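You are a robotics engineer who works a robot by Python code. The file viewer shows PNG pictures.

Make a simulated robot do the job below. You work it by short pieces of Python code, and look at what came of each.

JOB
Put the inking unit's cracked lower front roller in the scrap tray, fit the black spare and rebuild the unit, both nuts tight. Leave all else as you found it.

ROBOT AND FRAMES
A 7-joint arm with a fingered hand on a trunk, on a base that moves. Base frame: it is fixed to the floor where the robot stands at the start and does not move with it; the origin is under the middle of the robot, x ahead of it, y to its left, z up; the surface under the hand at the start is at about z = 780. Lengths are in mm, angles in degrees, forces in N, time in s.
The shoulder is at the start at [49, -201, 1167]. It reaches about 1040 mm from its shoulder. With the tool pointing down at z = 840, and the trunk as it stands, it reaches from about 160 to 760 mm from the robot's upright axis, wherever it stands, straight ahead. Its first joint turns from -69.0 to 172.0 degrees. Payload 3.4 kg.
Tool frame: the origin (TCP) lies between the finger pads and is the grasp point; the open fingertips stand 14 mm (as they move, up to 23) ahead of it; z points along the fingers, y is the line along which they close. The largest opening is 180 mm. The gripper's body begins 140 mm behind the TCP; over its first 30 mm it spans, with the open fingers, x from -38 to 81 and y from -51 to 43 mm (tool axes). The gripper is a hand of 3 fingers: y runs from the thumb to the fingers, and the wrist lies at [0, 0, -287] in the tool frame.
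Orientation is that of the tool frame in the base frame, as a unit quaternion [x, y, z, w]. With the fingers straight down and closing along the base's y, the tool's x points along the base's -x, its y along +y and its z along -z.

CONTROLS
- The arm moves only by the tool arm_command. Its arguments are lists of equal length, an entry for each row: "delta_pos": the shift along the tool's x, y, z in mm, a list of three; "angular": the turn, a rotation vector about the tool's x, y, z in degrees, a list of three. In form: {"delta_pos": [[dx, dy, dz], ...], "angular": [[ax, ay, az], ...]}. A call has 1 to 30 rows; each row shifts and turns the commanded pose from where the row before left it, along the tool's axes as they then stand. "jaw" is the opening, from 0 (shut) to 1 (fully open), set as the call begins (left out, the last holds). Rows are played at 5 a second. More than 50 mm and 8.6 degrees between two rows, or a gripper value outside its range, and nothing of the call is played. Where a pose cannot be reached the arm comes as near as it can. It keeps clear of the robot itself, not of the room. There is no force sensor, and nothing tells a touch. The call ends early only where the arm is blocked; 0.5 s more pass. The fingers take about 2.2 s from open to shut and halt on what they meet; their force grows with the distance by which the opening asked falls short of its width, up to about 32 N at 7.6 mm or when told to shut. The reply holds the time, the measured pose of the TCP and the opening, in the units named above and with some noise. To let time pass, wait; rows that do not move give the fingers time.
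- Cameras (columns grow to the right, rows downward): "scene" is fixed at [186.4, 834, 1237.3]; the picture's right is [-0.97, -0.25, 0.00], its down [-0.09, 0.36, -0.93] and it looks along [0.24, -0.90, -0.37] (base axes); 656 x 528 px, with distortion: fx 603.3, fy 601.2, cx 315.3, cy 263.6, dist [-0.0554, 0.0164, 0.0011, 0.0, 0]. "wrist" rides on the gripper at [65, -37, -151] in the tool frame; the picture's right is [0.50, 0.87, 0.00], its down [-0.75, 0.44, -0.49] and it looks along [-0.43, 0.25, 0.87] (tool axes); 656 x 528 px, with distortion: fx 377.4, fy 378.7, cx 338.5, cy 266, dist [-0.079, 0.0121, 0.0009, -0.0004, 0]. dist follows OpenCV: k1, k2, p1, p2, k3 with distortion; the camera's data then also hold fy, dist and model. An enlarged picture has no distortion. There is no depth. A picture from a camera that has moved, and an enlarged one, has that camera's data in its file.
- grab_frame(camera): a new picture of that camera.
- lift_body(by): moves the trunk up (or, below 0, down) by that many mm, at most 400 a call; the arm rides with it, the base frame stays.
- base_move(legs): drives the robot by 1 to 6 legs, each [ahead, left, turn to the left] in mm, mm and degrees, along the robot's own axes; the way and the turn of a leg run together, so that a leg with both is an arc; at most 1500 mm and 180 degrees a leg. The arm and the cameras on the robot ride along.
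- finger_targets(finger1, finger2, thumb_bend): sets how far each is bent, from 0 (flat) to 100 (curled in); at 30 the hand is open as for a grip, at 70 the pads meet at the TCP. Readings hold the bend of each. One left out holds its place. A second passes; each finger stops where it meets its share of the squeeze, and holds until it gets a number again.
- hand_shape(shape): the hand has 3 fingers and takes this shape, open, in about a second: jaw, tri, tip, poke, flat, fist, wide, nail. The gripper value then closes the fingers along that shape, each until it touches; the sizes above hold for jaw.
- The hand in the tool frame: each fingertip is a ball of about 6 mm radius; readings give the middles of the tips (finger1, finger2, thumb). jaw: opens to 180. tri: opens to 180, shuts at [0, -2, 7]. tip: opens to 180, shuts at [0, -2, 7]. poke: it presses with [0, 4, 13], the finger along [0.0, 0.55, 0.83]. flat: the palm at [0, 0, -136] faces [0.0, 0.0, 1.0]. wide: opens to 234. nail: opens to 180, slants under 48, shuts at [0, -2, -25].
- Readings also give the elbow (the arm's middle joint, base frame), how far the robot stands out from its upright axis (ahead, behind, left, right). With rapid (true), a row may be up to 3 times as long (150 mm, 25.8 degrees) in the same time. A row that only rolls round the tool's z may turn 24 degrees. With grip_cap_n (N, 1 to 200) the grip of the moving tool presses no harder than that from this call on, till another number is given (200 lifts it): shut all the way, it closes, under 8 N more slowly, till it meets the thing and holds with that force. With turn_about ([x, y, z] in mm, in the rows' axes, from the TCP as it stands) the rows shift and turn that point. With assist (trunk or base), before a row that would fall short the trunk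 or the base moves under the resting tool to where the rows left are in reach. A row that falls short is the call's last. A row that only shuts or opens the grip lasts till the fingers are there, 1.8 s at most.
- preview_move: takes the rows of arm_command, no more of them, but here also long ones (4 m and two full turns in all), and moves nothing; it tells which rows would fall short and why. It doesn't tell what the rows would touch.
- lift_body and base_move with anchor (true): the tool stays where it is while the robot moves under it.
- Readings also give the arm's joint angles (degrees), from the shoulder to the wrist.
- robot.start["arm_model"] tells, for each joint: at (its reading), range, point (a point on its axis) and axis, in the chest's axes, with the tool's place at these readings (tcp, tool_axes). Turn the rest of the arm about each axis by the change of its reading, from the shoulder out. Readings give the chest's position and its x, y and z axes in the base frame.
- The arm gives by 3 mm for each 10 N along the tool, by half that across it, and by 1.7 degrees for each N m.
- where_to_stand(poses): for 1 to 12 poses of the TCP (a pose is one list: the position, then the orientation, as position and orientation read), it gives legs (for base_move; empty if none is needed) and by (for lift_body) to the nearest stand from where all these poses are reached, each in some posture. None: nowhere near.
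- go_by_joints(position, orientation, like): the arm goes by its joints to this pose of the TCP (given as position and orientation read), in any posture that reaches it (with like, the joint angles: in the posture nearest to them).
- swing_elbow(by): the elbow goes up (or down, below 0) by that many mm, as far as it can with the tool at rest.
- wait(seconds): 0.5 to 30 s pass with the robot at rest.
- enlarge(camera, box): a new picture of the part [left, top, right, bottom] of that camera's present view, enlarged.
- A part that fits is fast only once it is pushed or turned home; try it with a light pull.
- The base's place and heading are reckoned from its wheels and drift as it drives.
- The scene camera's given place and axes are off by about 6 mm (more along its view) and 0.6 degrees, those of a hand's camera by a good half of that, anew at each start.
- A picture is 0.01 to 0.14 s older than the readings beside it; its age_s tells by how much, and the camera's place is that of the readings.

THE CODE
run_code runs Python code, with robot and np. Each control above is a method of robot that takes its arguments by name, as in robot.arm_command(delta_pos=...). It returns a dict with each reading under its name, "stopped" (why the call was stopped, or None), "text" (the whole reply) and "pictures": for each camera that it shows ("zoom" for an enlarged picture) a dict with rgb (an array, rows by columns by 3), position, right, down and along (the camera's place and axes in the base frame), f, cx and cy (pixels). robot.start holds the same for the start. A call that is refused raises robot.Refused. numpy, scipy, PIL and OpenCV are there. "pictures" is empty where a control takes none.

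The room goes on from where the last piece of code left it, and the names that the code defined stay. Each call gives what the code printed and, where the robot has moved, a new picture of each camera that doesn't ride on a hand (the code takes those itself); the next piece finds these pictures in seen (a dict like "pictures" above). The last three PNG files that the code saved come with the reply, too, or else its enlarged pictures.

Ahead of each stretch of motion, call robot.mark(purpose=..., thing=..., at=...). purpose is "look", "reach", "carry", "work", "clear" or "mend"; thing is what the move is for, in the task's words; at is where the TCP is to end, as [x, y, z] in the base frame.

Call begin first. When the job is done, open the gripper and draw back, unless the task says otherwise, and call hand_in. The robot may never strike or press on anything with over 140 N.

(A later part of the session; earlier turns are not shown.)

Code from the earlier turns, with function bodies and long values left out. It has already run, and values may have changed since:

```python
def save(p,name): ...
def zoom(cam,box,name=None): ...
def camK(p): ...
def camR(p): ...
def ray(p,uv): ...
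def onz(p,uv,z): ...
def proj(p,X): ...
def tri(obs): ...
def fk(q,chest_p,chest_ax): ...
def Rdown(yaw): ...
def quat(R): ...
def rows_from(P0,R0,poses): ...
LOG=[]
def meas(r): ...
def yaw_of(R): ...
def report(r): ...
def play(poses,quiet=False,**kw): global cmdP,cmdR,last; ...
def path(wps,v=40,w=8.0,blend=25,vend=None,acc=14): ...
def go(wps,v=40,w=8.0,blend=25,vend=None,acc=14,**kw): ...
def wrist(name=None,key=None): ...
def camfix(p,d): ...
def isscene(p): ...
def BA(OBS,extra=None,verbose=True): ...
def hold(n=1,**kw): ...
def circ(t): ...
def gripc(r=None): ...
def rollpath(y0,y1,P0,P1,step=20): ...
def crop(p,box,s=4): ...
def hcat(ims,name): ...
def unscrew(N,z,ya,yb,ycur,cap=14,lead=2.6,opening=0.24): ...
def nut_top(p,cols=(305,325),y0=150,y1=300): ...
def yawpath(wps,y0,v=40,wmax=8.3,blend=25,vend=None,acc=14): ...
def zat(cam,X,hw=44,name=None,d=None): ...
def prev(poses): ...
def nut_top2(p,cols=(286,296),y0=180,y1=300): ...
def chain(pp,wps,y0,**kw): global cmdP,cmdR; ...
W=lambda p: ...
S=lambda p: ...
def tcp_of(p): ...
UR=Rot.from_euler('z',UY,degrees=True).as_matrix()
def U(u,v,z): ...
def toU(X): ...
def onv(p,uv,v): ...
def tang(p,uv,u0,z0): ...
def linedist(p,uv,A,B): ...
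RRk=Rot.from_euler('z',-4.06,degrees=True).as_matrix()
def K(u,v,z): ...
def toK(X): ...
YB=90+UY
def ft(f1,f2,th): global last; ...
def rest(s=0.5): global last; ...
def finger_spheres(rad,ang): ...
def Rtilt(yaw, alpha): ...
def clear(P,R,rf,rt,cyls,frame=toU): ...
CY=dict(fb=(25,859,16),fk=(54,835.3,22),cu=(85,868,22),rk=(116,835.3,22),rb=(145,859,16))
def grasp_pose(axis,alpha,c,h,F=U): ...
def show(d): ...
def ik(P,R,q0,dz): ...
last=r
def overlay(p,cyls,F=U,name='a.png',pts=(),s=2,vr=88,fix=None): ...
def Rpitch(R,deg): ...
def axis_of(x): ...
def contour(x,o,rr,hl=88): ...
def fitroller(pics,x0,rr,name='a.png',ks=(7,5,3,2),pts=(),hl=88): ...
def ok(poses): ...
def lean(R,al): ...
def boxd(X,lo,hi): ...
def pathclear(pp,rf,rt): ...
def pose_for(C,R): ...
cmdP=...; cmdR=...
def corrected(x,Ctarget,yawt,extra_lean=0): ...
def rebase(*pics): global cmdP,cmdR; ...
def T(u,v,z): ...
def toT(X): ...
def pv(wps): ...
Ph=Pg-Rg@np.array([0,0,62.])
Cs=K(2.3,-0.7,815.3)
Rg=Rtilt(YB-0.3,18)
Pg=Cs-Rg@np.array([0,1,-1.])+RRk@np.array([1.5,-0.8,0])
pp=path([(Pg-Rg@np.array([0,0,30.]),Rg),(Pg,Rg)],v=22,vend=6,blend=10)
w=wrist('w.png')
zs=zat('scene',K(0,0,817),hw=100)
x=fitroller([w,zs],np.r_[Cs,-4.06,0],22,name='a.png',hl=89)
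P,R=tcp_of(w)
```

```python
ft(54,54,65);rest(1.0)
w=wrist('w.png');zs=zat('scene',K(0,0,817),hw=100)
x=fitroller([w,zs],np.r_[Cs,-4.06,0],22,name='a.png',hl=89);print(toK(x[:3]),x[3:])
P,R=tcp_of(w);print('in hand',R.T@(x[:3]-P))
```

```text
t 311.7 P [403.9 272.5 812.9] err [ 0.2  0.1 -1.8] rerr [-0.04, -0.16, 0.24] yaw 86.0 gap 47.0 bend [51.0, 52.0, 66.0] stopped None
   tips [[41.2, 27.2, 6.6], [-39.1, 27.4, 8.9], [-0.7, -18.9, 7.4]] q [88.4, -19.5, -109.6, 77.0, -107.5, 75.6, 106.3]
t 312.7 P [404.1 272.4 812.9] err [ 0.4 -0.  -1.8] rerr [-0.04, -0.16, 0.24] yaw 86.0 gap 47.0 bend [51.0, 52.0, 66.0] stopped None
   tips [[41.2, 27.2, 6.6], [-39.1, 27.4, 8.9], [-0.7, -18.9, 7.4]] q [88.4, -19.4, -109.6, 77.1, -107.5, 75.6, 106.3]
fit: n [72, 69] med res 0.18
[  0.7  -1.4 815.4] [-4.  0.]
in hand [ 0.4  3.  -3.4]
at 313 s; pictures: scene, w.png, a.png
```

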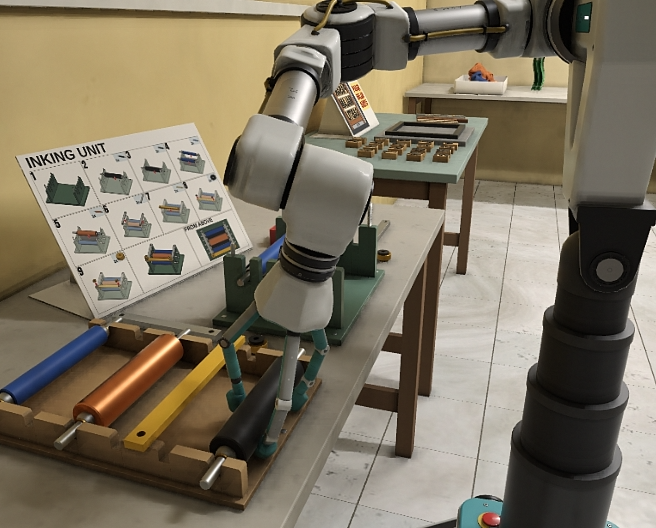

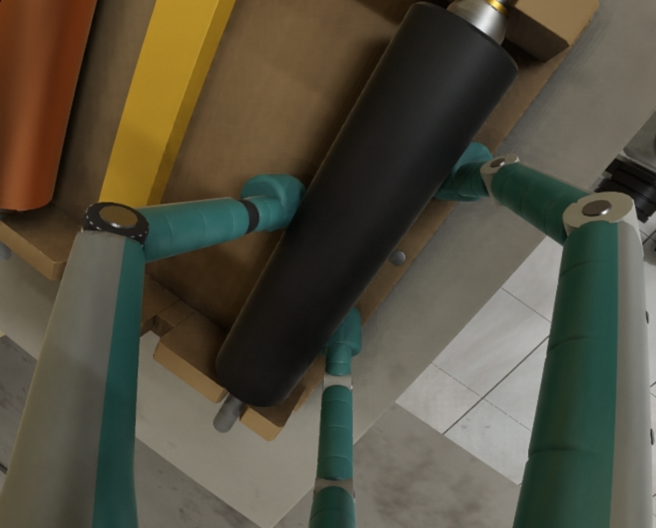

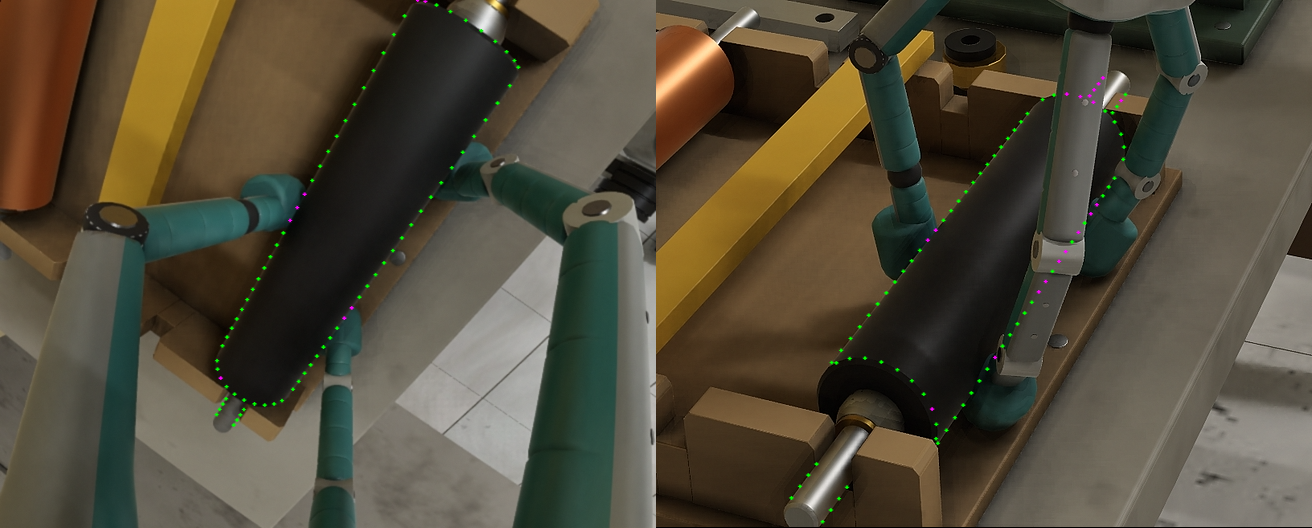

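```python
xin=np.array([0.4,3,-3.0])
Rl=Rtilt(YB,24)
robot.mark(purpose='carry',thing='black spare roller',at=pose_for(U(54,0,835.3),Rtilt(YB,47))[0].tolist())
pp=path([(cmdP+[0,0,25],cmdR),(cmdP+[3,0,75],Rl)],v=24,acc=6,blend=12,vend=8);assert ok(pp)
play(pp+[pp[-1]])
w=wrist('w.png');P,R=tcp_of(w);C0=P+R@xin;zs=zat('scene',C0,hw=110)
x=fitroller([w,zs],np.r_[C0,-4.06,0],22,name='a.png',hl=89);print(toK(x[:3]),x[3:])
print('in hand',R.T@(x[:3]-P))
```

```text
t 314.7 P [403.6 272.7 889.7] err [-3.1  0.3  0. ] rerr [-0.08, 0.08, 0.06] yaw 86.1 gap 48.4 bend [51.0, 52.0, 66.0] stopped None
   tips [[42.0, 26.8, 8.2], [-39.0, 25.4, 7.9], [-0.1, -21.1, 9.9]] q [96.6, -19.8, -105.1, 83.5, -107.0, 81.6, 110.8]
fit: n [65, 67] med res 0.11
[  4.4  -1.8 889.6] [-4.6 -0. ]
in hand [ 1.1  2.  -0.2]
at 315 s; pictures: scene, w.png, a.png
```

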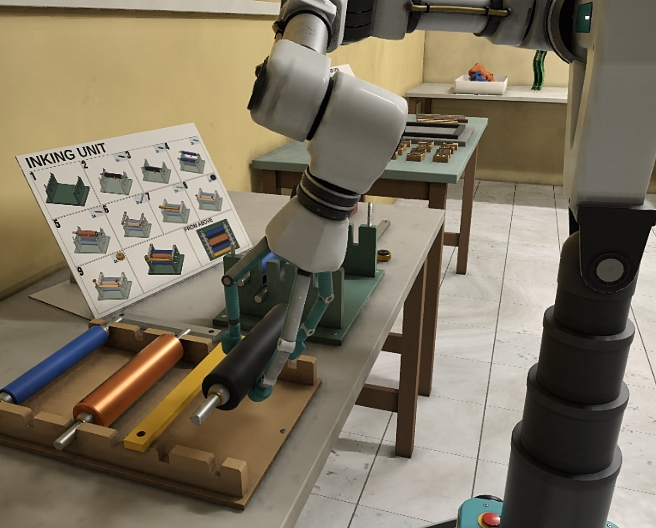

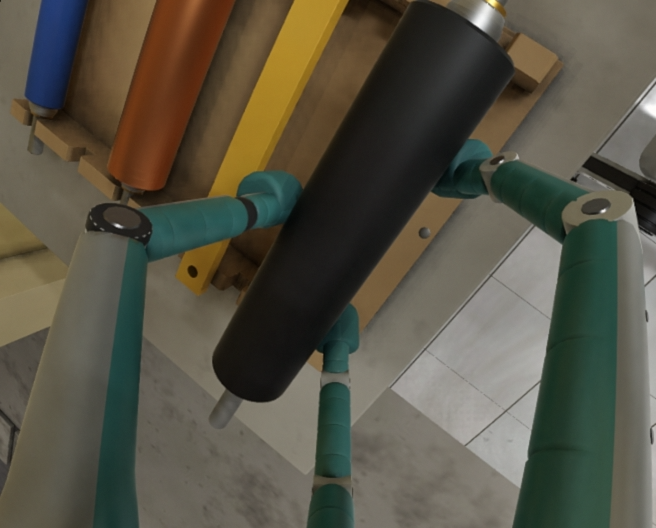

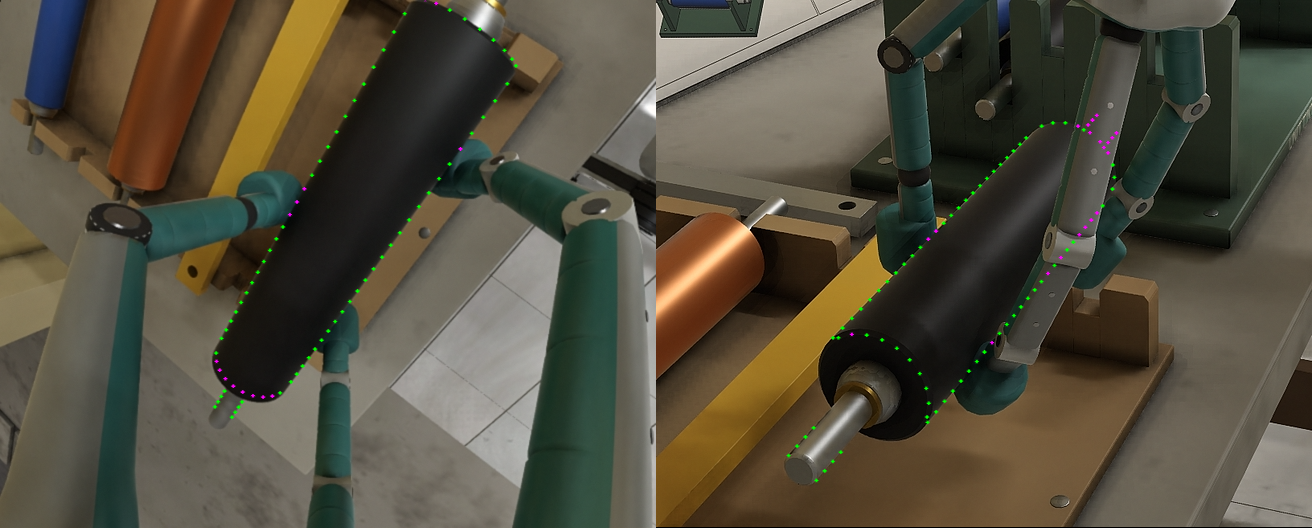

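```python
xin=np.array([1.1,2,-0.2])
wps=[pose_for(K(25,-25,975),Rtilt(YB+0.3,26)),pose_for(U(60,150,992),Rtilt(YB+0.5,29)),pose_for(U(56,0,985),Rtilt(YB+0.5,32)),pose_for(U(54,0,915),Rtilt(YB+0.5,41))]
pp=path(wps,v=30,acc=6,blend=35,vend=6);print(len(pp),pathclear(pp,50,21));assert ok(pp)
# roller vs near stud along the way
dm=1e9
for P,R in pp:
    C=toU(P+R@xin)
    for v in np.linspace(-140,140,57):
        r_=22 if abs(v)<=90 else 11
        for sv in (110,-110):
            dm=min(dm,boxd(np.array([[C[0],C[1]+v,C[2]]]),(-4,sv-4,780),(4,sv+4,938))[0]-r_,boxd(np.array([[C[0],C[1]+v,C[2]]]),(-13,sv-8,780),(183,sv+8,891))[0]-r_)
print('roller clearance',dm);assert dm>8
play(pp+[pp[-1]])
w=wrist('w.png');P,R=tcp_of(w);C0=P+R@xin;zs=zat('scene',C0,hw=80)
x=fitroller([w,zs],np.r_[C0,-4.0,0],22,name='a.png',hl=89);print(toU(x[:3]),x[3:])
print('in hand',R.T@(x[:3]-P))
```

```text
22 (np.float64(33.0), 'stud1', 15)
roller clearance 4.832815729997478
Traceback (most recent call last):
  File "code129", line 12, in <module>
    print('roller clearance',dm);assert dm>8
                                        ^^^^
AssertionError
at 315 s; pictures: scene
```

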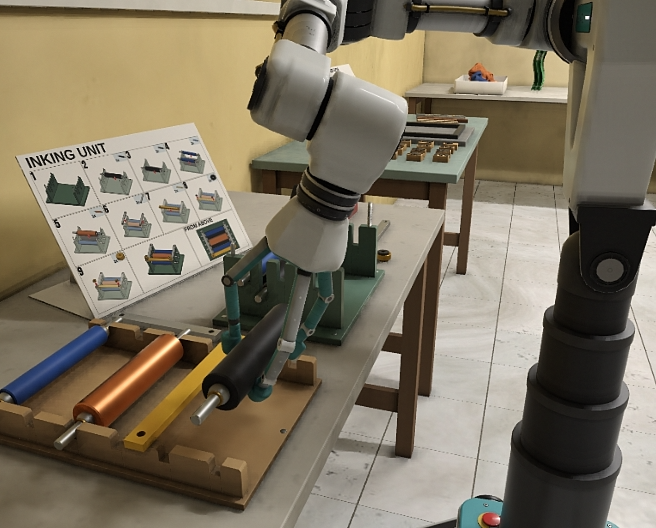

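```python
def rollerclear(pp,rr):
    th=np.linspace(0,2*np.pi,16,endpoint=False);best=(1e9,None)
    pts=np.array([[(rr if abs(v)<=90 else (11 if abs(v)<101 else 6))*np.cos(t),v,(rr if abs(v)<=90 else (11 if abs(v)<101 else 6))*np.sin(t)] for v in np.linspace(-140,140,57) for t in th])
    full=[(cmdP,cmdR)]+list(pp)
    for i in range(len(full)-1):
        for t in (0.33,0.66,1):
            C=toU((full[i][0]+full[i][1]@xin)*(1-t)+(full[i+1][0]+full[i+1][1]@xin)*t);X=pts+C
            for sv in (110,-110):
                d=min(boxd(X,(-4,sv-4,780),(4,sv+4,938)).min(),boxd(X,(-13,sv-8,780),(183,sv+8,891)).min(),boxd(X,(166,sv-4,780),(174,sv+4,912)).min())
                if d<best[0]: best=(round(d,1),i)
    return best
rc=rollerclear(pp,22);print(rc);assert rc[0]>10
play(pp+[pp[-1]])
w=wrist('w.png');P,R=tcp_of(w);C0=P+R@xin;zs=zat('scene',C0,hw=80)
x=fitroller([w,zs],np.r_[C0,-4.0,0],22,name='a.png',hl=89);print(toU(x[:3]),x[3:])
print('in hand',R.T@(x[:3]-P))
```

```text
(np.float64(12.2), 21)
t 320.0 P [ 423.5 -107.6  917. ] err [-0.7 -0.2  0.8] rerr [-0.14, 0.1, 0.22] yaw 86.6 gap 48.3 bend [50.0, 52.0, 66.0] stopped None
   tips [[43.1, 29.0, 7.5], [-38.9, 27.6, 8.2], [-0.1, -18.2, 8.0]] q [102.9, 31.1, -117.6, 143.2, -138.2, 90.3, 121.7]
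fit: n [69, 81] med res 0.27
[ 47.4   1.  917.4] [-3.6  0.3]
in hand [ 1.   4.4 -4.7]
at 320 s; pictures: scene, w.png, a.png
```

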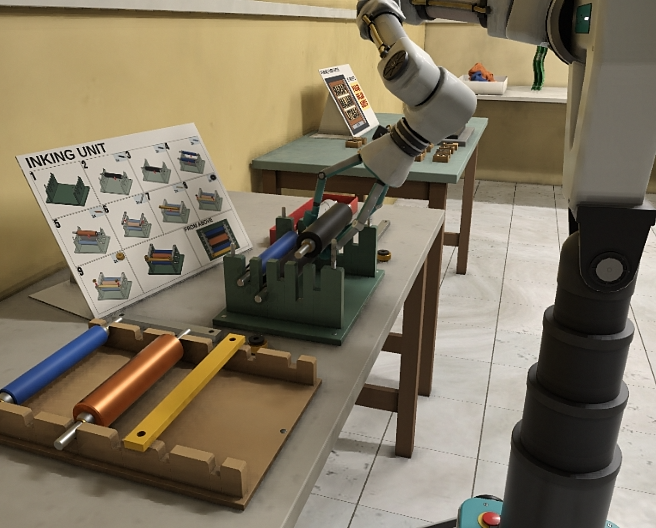

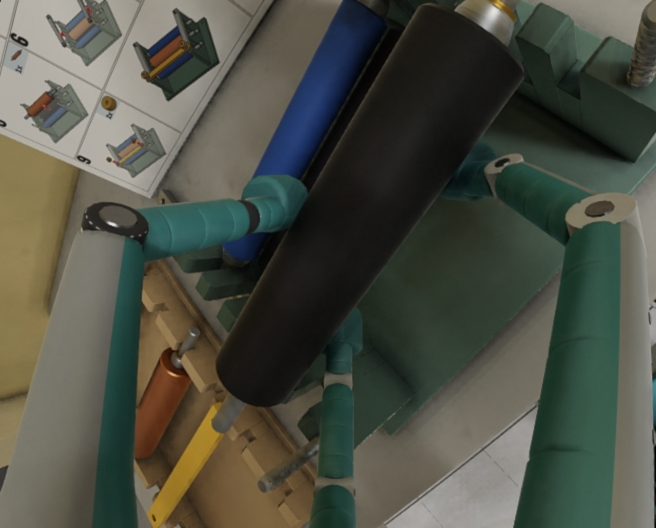

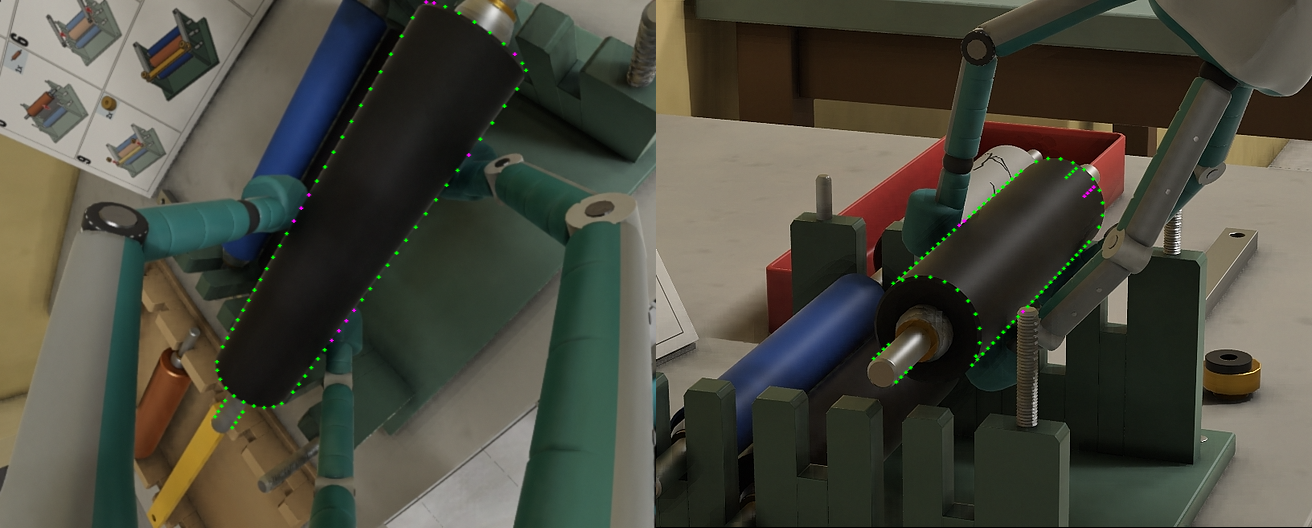

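```python
xin=R.T@(x[:3]-P)
cy2={k:CY[k] for k in ('rk','rb')}
for al in (44,47,50,53,56):
    for z in (835.3,838,845):
        P_,R_=pose_for(U(54,0,z),Rtilt(YB,al))
        print(al,z,show(clear(P_,R_,49,18.5,cy2)),'| open',show(clear(P_,R_,64,25,cy2)))
for al in (47,50,53,56):
    pv([pose_for(U(54,0,897),Rtilt(YB,42)),pose_for(U(54,0,870),Rtilt(YB,(42+al)/2-1)),pose_for(U(54,0,835),Rtilt(YB,al))])
pts=[U(u,v,891) for u in (25-9.5,25+9.5,54-9.5,54+9.5,85-9.5,85+9.5) for v in (-102,-118,102,118)]+[U(0,110,937.7),U(0,-110,937.7)]
overlay(w,[CY['rb'],CY['rk']],name='a.png',pts=pts);overlay(zs,[CY['rb'],CY['rk']],name='b.png',pts=pts)
```

```text
44 835.3 {'f-low': 798.0, 't-rk': -1.6, 't-low': 836.6} | open {'f-low': 793.6, 't-rk': -3.7, 't-low': 841.3}
44 838 {'f-low': 800.7, 't-rk': -0.7, 't-low': 839.3} | open {'f-low': 796.3, 't-rk': -2.2, 't-low': 844.0}
44 845 {'f-low': 807.7, 't-rk': 2.6, 't-low': 846.3} | open {'f-low': 803.3, 't-rk': 2.5, 't-low': 851.0}
47 835.3 {'f-low': 797.6, 't-rk': -0.6, 't-low': 838.1} | open {'f-low': 792.8, 't-rk': -2.0, 't-low': 842.8}
47 838 {'f-low': 800.3, 't-rk': 0.4, 't-low': 840.8} | open {'f-low': 795.5, 't-rk': -0.3, 't-low': 845.5}
47 845 {'f-low': 807.3, 't-rk': 4.0, 't-low': 847.8} | open {'f-low': 802.5, 't-rk': 4.5, 't-low': 852.5}
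50 835.3 {'f-low': 797.2, 't-rk': 0.6, 't-low': 839.3} | open {'f-low': 792.1, 't-rk': -0.1, 't-low': 844.3}
50 838 {'f-low': 799.9, 't-rk': 1.8, 't-low': 842.0} | open {'f-low': 794.8, 't-rk': 1.6, 't-low': 847.0}
50 845 {'f-low': 806.9, 't-rk': 5.6, 't-low': 849.0} | open {'f-low': 801.8, 't-rk': 6.7, 't-low': 854.0}
53 835.3 {'f-low': 796.9, 't-rk': 1.9, 't-low': 840.5} | open {'f-low': 791.5, 't-rk': 1.9, 't-low': 845.7}
53 838 {'f-low': 799.6, 't-rk': 3.2, 't-low': 843.2} | open {'f-low': 794.2, 't-rk': 3.7, 't-low': 848.4}
53 845 {'f-low': 806.6, 't-rk': 7.2, 't-low': 850.2} | open {'f-low': 801.2, 't-rk': 8.8, 't-low': 855.4}
56 835.3 {'f-low': 796.7, 't-rk': 3.4, 't-low': 841.7} | open {'f-low': 791.0, 't-rk': 4.0, 't-low': 847.1}
56 838 {'f-low': 799.4, 't-rk': 4.8, 't-low': 844.4} | open {'f-low': 793.7, 't-rk': 5.9, 't-low': 849.8}
56 845 {'f-low': 806.4, 't-rk': 9.0, 't-low': 851.4} | open {'f-low': 800.7, 't-rk': 11.1, 't-low': 856.8}
every row is in reach | fingertips at the last pose, as now bent (base frame): [[411.0, -149.0, 808.0], [418.0, -67.0, 809.0], [446.0, -108.0, 842.0]]
every row is in reach | fingertips at the last pose, as now bent (base frame): [[413.0, -149.0, 807.0], [419.0, -67.0, 809.0], [446.0, -108.0, 843.0]]
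every row is in reach | fingertips at the last pose, as now bent (base frame): [[414.0, -149.0, 807.0], [421.0, -67.0, 809.0], [445.0, -108.0, 845.0]]
every row is in reach | fingertips at the last pose, as now bent (base frame): [[416.0, -149.0, 807.0], [422.0, -67.0, 808.0], [445.0, -108.0, 846.0]]
at 320 s; pictures: scene, a.png, b.png
```

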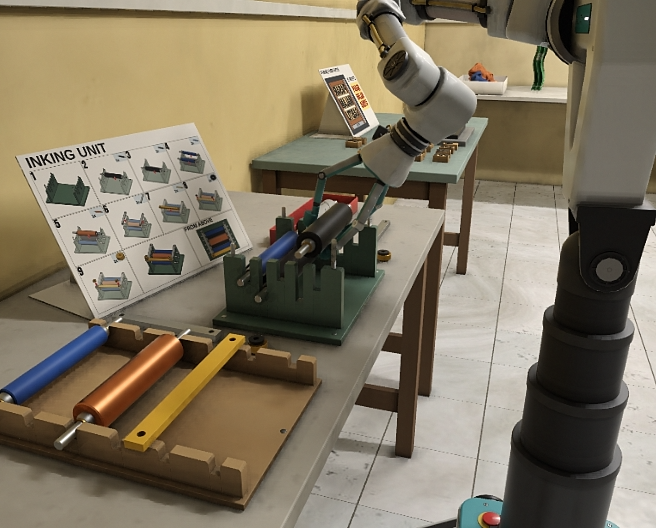

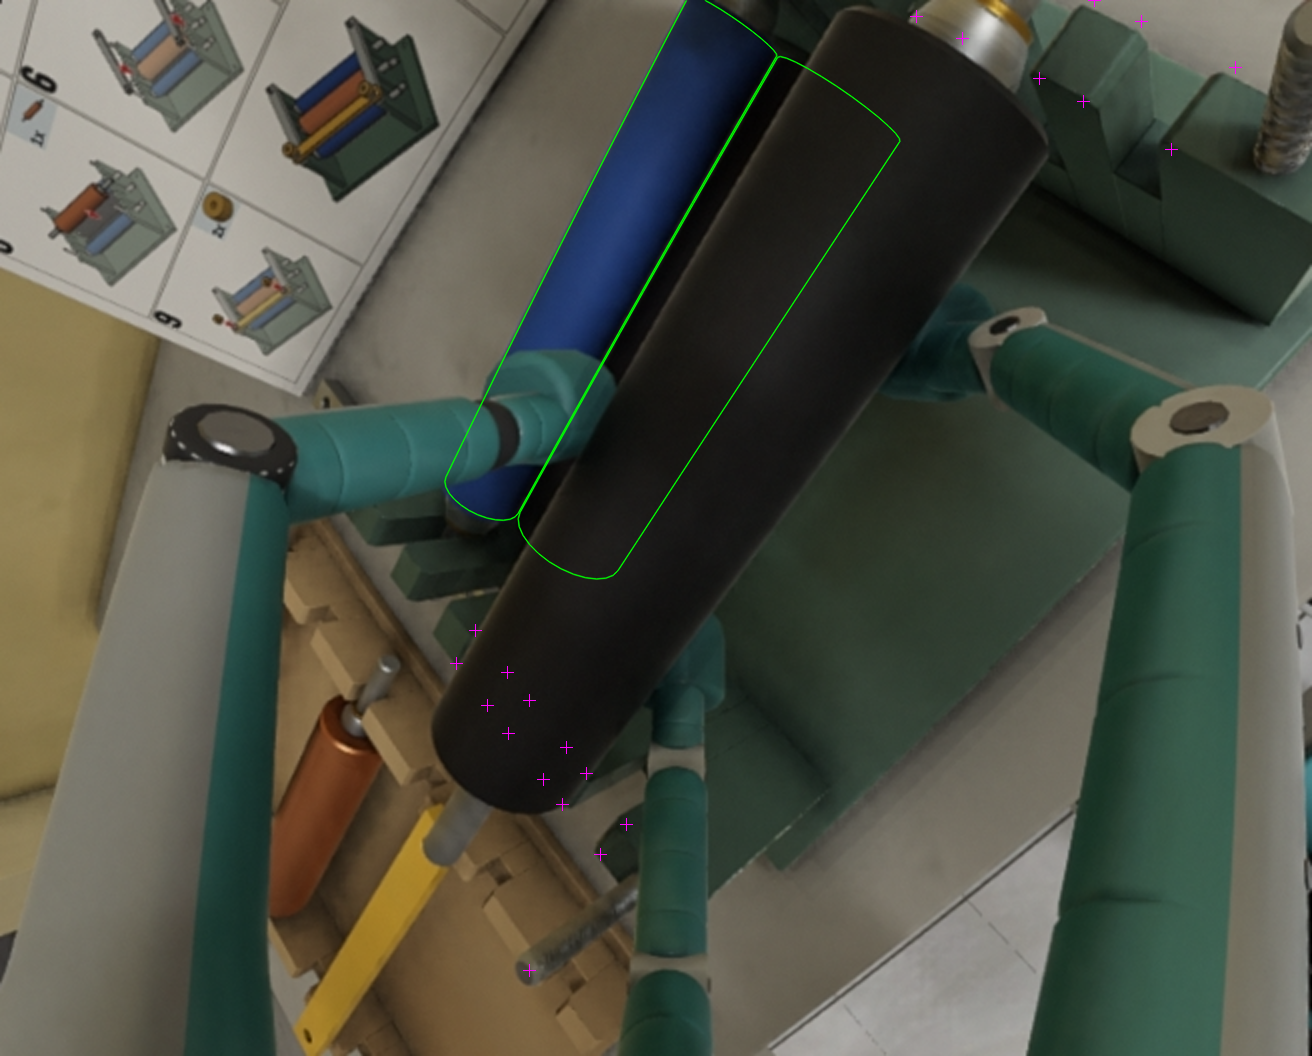

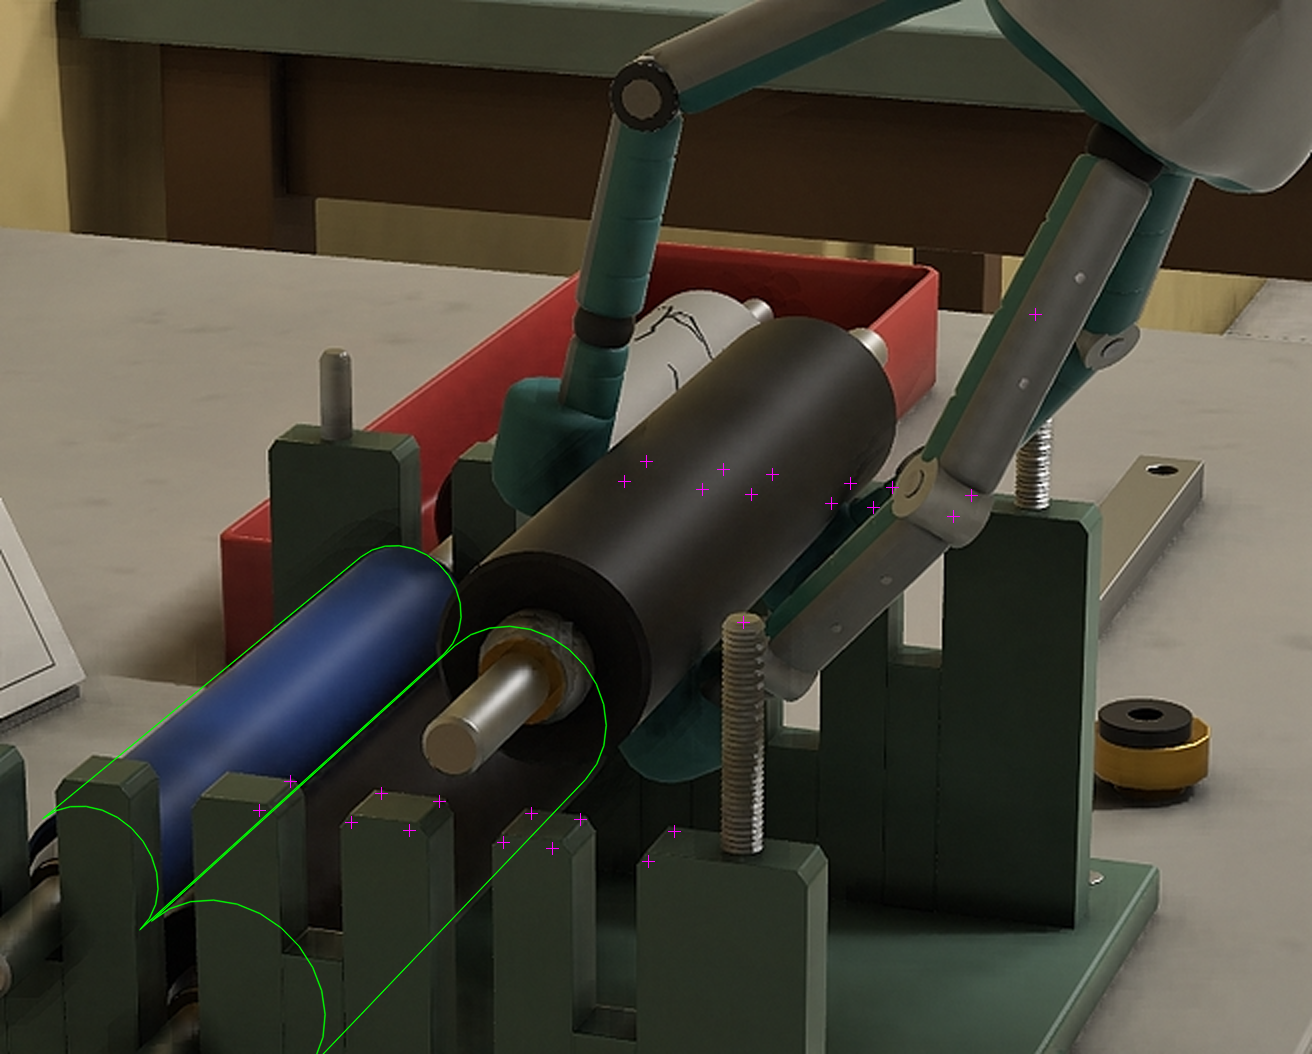

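```python
P1,R1=corrected(x,U(54,0.3,900),-3.97,extra_lean=1.5)
pp=path([(P1,R1)],v=10,acc=6,vend=4);assert ok(pp)
play(pp+[pp[-1]]*2)
w=wrist('w.png');P,R=tcp_of(w);C0=P+R@xin;zs=zat('scene',C0,hw=70)
x=fitroller([w,zs],np.r_[C0,-4.0,0],22,name='a.png',hl=89);print(toU(x[:3]),x[3:])
print('in hand',R.T@(x[:3]-P))
z2=zat('scene',U(54,118,893),hw=44);overlay(z2,[],name='b.png',pts=[U(54,140,toU(x[:3])[2]),U(54,118,891),U(44.5,118,891),U(63.5,118,891)])
```

```text
t 321.2 P [ 429.9 -106.7  898.1] err [-0.9  1.9 -0.9] rerr [0.17, 0.09, 0.17] yaw 86.2 gap 48.3 bend [50.0, 52.0, 66.0] stopped None
   tips [[43.1, 29.0, 7.5], [-38.9, 27.6, 8.2], [-0.1, -18.2, 8.0]] q [98.8, 29.7, -120.3, 141.0, -144.2, 91.2, 123.4]
fit: n [58, 67] med res 0.30
[ 56.3   2.6 898.7] [-3.5  0.2]
in hand [ 0.9  4.9 -4.7]
at 321 s; pictures: scene, w.png, a.png, b.png
```

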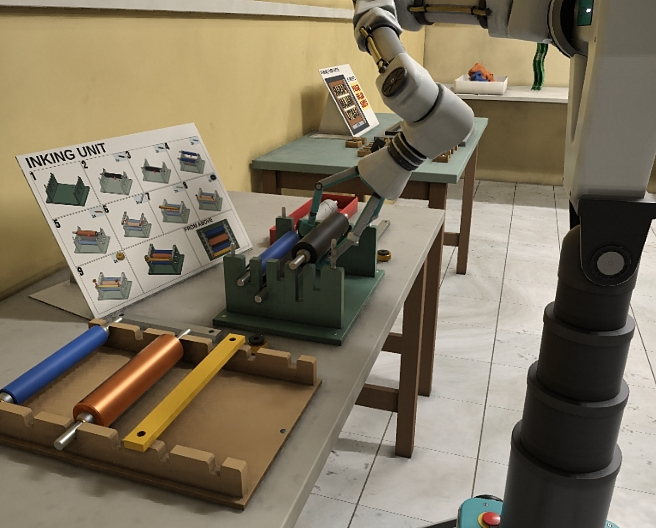

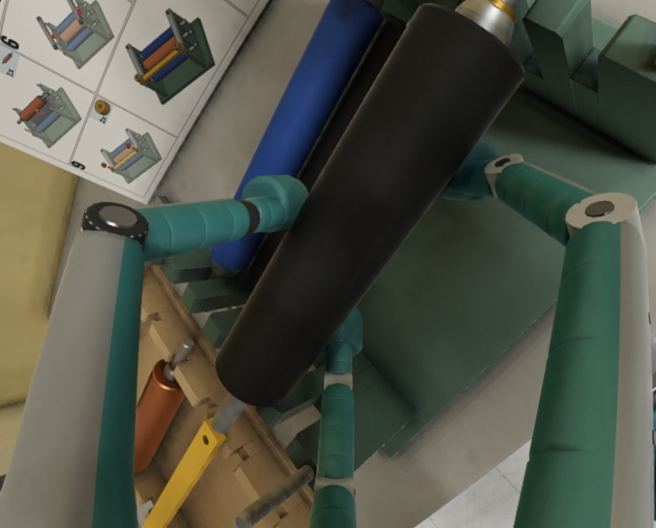

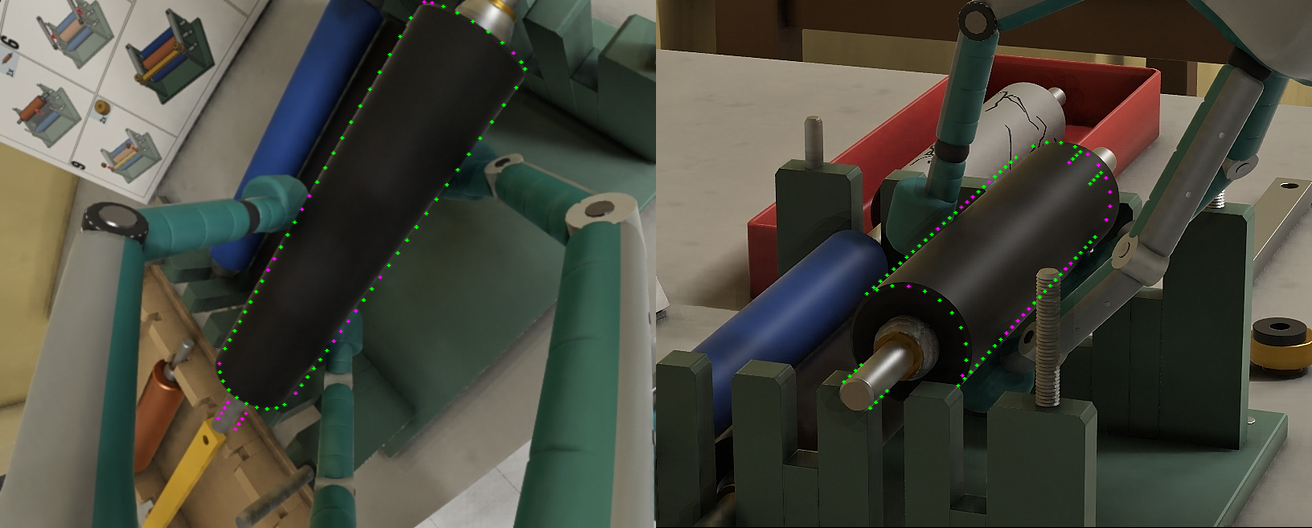

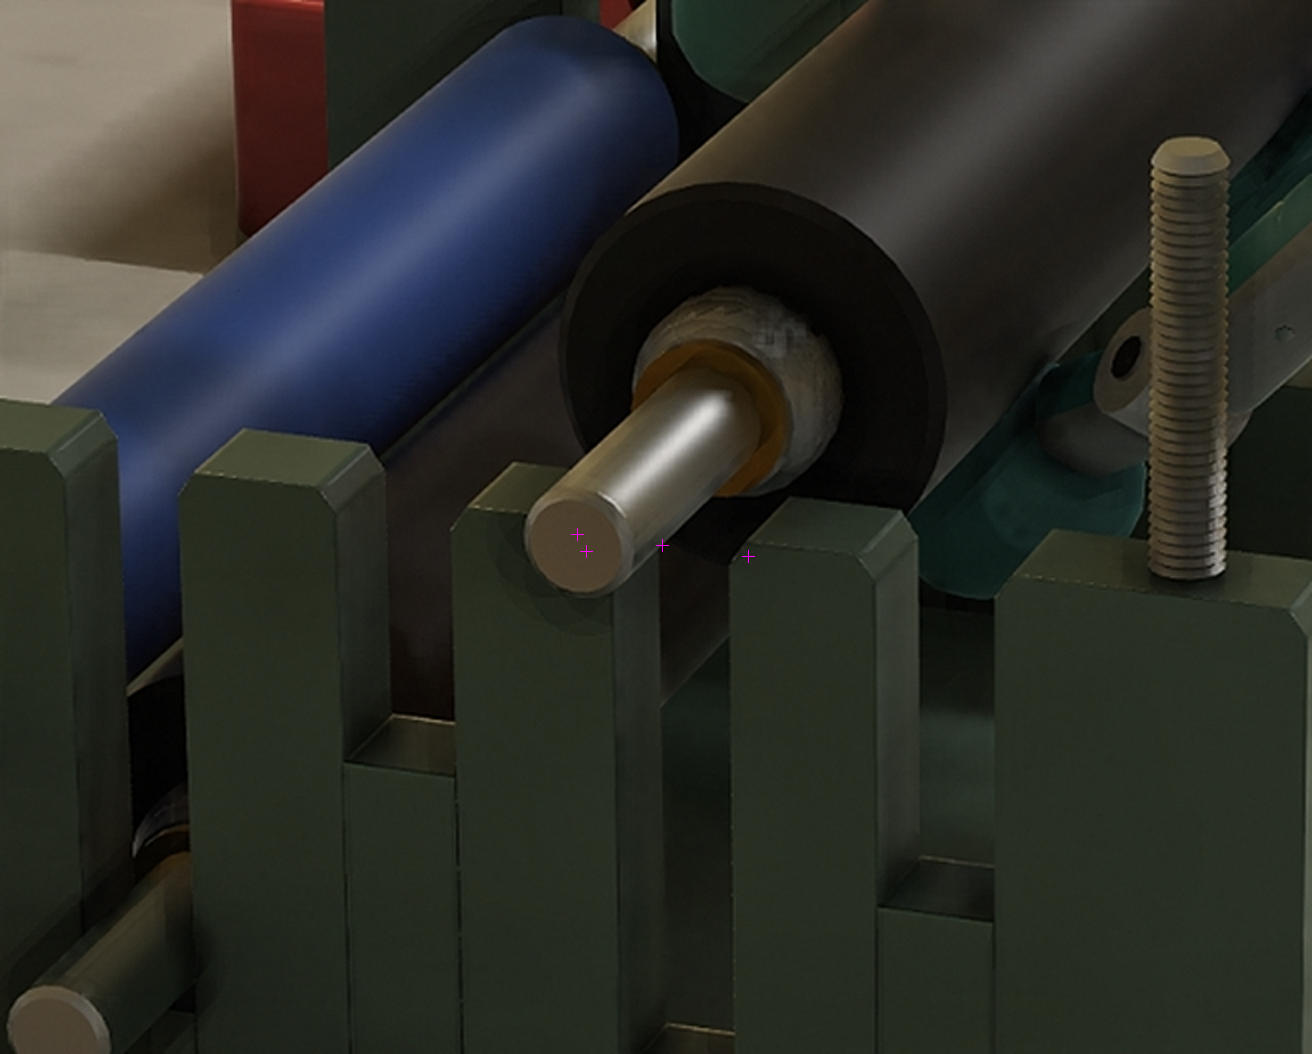

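```python
for e in LOG[-12:]:
    P_,R_=meas(e[2]);print('cmd',np.round(toU(e[0]),1),'meas',np.round(toU(P_),1),'yaw-ish %.2f'%np.degrees(np.arctan2(*( (UR.T@R_[:,0])[[0,1]]*[1,-1]))), 'xz %.2f'%np.degrees(R_[2,0]), e[2]['bend'])
for i in range(3):
    w=wrist();P,R=tcp_of(w);xw=fitroller([w],np.r_[C0,-4.0,0],22,name=None,hl=89);print(toU(P),toU(xw[:3]),xw[3:],R.T@(xw[:3]-P))
z3=zat('scene',U(54,-125,897),hw=30);overlay(z3,[],name='b.png',pts=[U(54,-140,899),U(54,-110,899),U(44.5,-102,891),U(34.5,-102,891),U(15.5,-102,891),U(0,-110,937.7)])
```

```text
cmd [286.2 381.1 850.5] meas [287.8 379.3 851.4] yaw-ish 1.89 xz 1.79 [43.0, 44.0, 44.0]
cmd [ 37.6   0.  855.5] meas [ 41.6  -4.4 848.9] yaw-ish 0.07 xz -0.88 [41.0, 41.0, 41.0]
cmd [ 51.5   0.  838.7] meas [ 49.4   1.4 839.6] yaw-ish 0.00 xz -0.20 [41.0, 41.0, 41.0]
cmd [ 51.5   0.  856.7] meas [ 49.5   0.6 855.9] yaw-ish 0.15 xz -0.14 [51.0, 52.0, 63.0]
cmd [ 52.2  -0.  908.3] meas [ 53.    0.6 908.2] yaw-ish 0.20 xz -0.07 [51.0, 52.0, 62.0]
cmd [ 192.7 -393.8  863.5] meas [ 195.4 -391.7  866.6] yaw-ish -0.49 xz -0.01 [53.0, 53.0, 63.0]
cmd [-14.  381.7 875.3] meas [-17.  382.6 873.1] yaw-ish 0.36 xz 0.00 [42.0, 42.0, 56.0]
cmd [-14.  381.7 875.3] meas [-16.4 382.8 873.8] yaw-ish 0.52 xz 0.03 [42.0, 42.0, 56.0]
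cmd [  8.9 378.7 814.7] meas [  7.  378.  814.2] yaw-ish -0.03 xz -0.14 [42.0, 42.0, 56.0]
cmd [ 11.9 378.9 889.7] meas [  8.8 378.9 889.7] yaw-ish 0.06 xz 0.08 [51.0, 52.0, 66.0]
cmd [ 55.6   1.1 916.2] meas [ 55.    0.9 917. ] yaw-ish 0.60 xz 0.47 [50.0, 52.0, 66.0]
cmd [ 62.3   0.4 899. ] meas [ 61.3   2.2 898.1] yaw-ish 0.12 xz 0.51 [50.0, 52.0, 66.0]
fit: n [75] med res 0.09
[ 63.1   3.6 898.5] [ 57.8   2.6 898.4] [-3.7  1.4] [ 1.   4.  -3.5]
fit: n [75] med res 0.09
[ 63.1   3.6 898.5] [ 57.8   2.6 898.4] [-3.7  1.4] [ 1.   4.  -3.5]
fit: n [75] med res 0.09
[ 63.1   3.6 898.5] [ 57.8   2.6 898.4] [-3.7  1.4] [ 1.   4.  -3.5]
at 321 s; pictures: b.png
```

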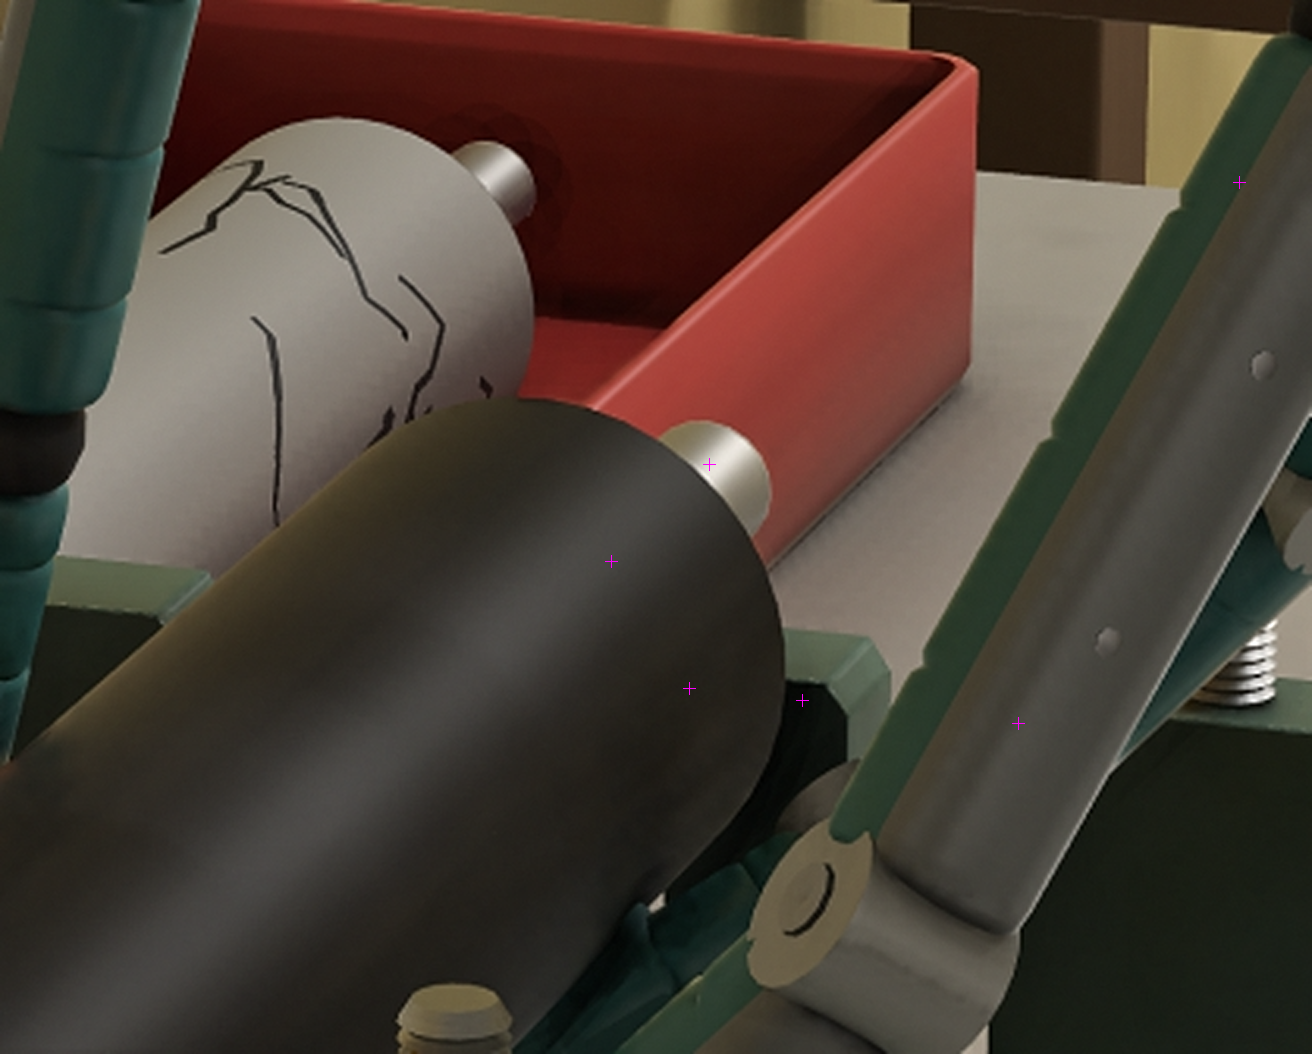

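```python
xe=np.r_[U(54.7,2.0,898.3),-3.55,0.4]
P1,R1=corrected(xe,U(54,0,896),-3.97,0);P2,R2=corrected(xe,U(54,0,872),-3.97,3)
pp=path([(P1,R1),(P2,R2)],v=7,acc=3,blend=2,vend=5);print(len(pp));assert ok(pp)
play(pp+[pp[-1]])
w=wrist('w.png');P,R=tcp_of(w);C0=P+R@xin;zs=zat('scene',C0,hw=70)
x=fitroller([w,zs],np.r_[C0,-4.0,0],22,name='a.png',hl=89);print(toU(x[:3]),x[3:])
print('in hand',R.T@(x[:3]-P))
```

```text
5
t 322.8 P [ 429.  -109.2  872. ] err [-0.9  1.4 -1.1] rerr [-0.21, 0.0, 0.37] yaw 85.9 gap 47.6 bend [50.0, 52.0, 66.0] stopped None
   tips [[42.9, 28.2, 8.1], [-39.5, 28.3, 8.7], [-0.1, -18.2, 8.0]] q [94.9, 26.8, -123.6, 140.4, -151.3, 95.7, 126.8]
fit: n [65, 82] med res 0.23
[ 52.9  -0.2 873.8] [-4.  -1.6]
in hand [-0.1  4.8 -4.3]
at 323 s; pictures: scene, w.png, a.png
```

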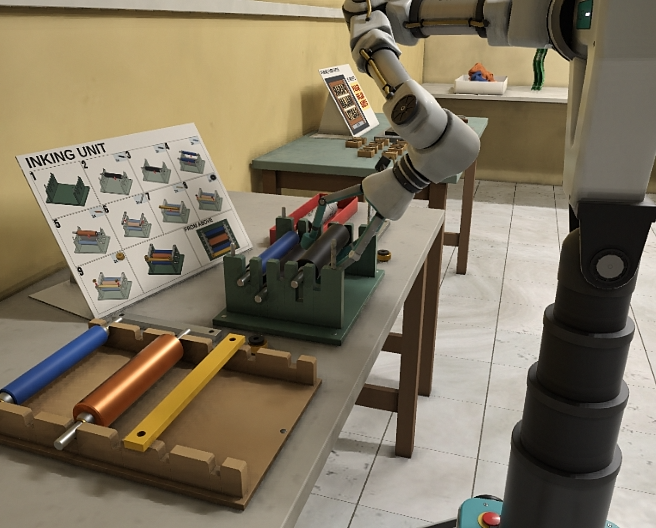

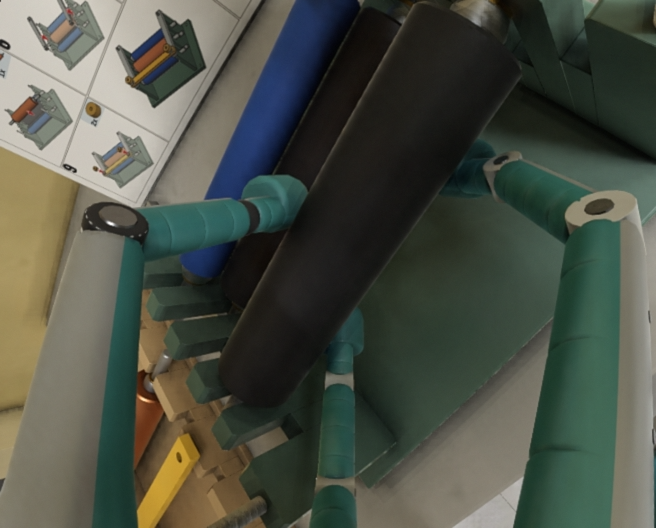

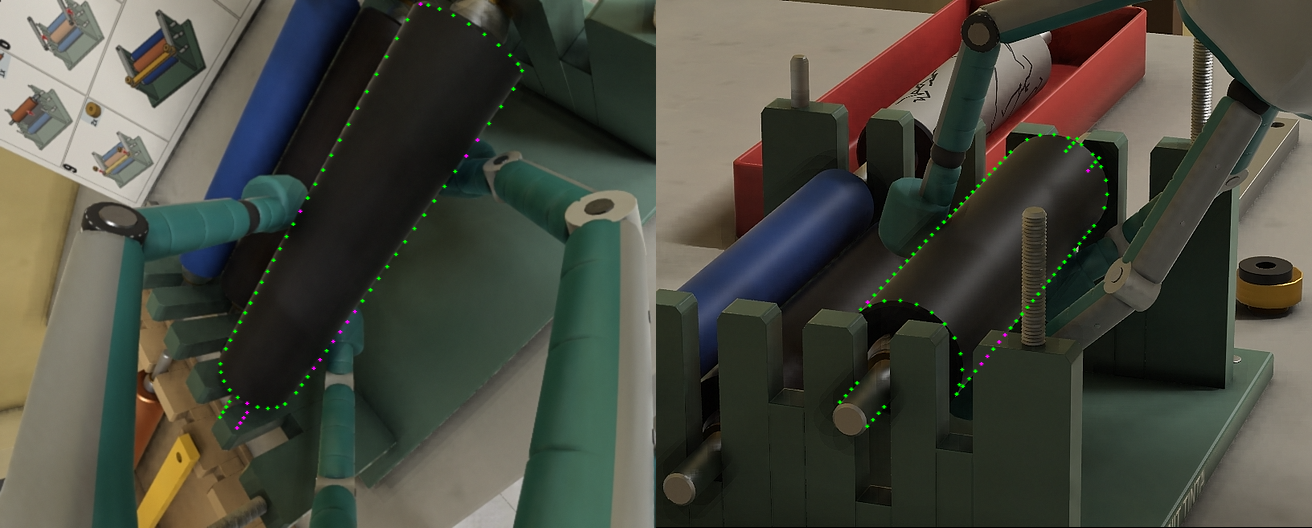

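```python
Q=lean(np.eye(3),7.5)
C=x[:3];P3=U(53.6,-0.1,836.0)+Q@(cmdP-C);R3=Q@cmdR
pp=path([(P3,R3)],v=8,acc=4,vend=3);print(len(pp));assert ok(pp)
play(pp+[pp[-1]])
w=wrist('w.png');P,R=tcp_of(w);C0=P+R@xin;zs=zat('scene',C0,hw=70)
x=fitroller([w,zs],np.r_[C0,-4.0,0],22,name='a.png',hl=89);print(toU(x[:3]),x[3:])
print('in hand',R.T@(x[:3]-P))
```

```text
6
t 324.6 P [ 428.6 -108.4  834.5] err [-1.9  2.2 -2. ] rerr [0.05, -0.06, 0.46] yaw 85.8 gap 48.4 bend [50.0, 52.0, 66.0] stopped None
   tips [[42.3, 29.2, 7.8], [-39.1, 26.2, 8.3], [0.6, -17.5, 7.7]] q [88.8, 19.1, -132.1, 137.1, -163.6, 103.3, 135.4]
fit: n [62, 45] med res 0.26
[ 53.8  -0.1 835.6] [-4.5 -0.3]
in hand [ 0.6  4.2 -6.8]
at 325 s; pictures: scene, w.png, a.png
```

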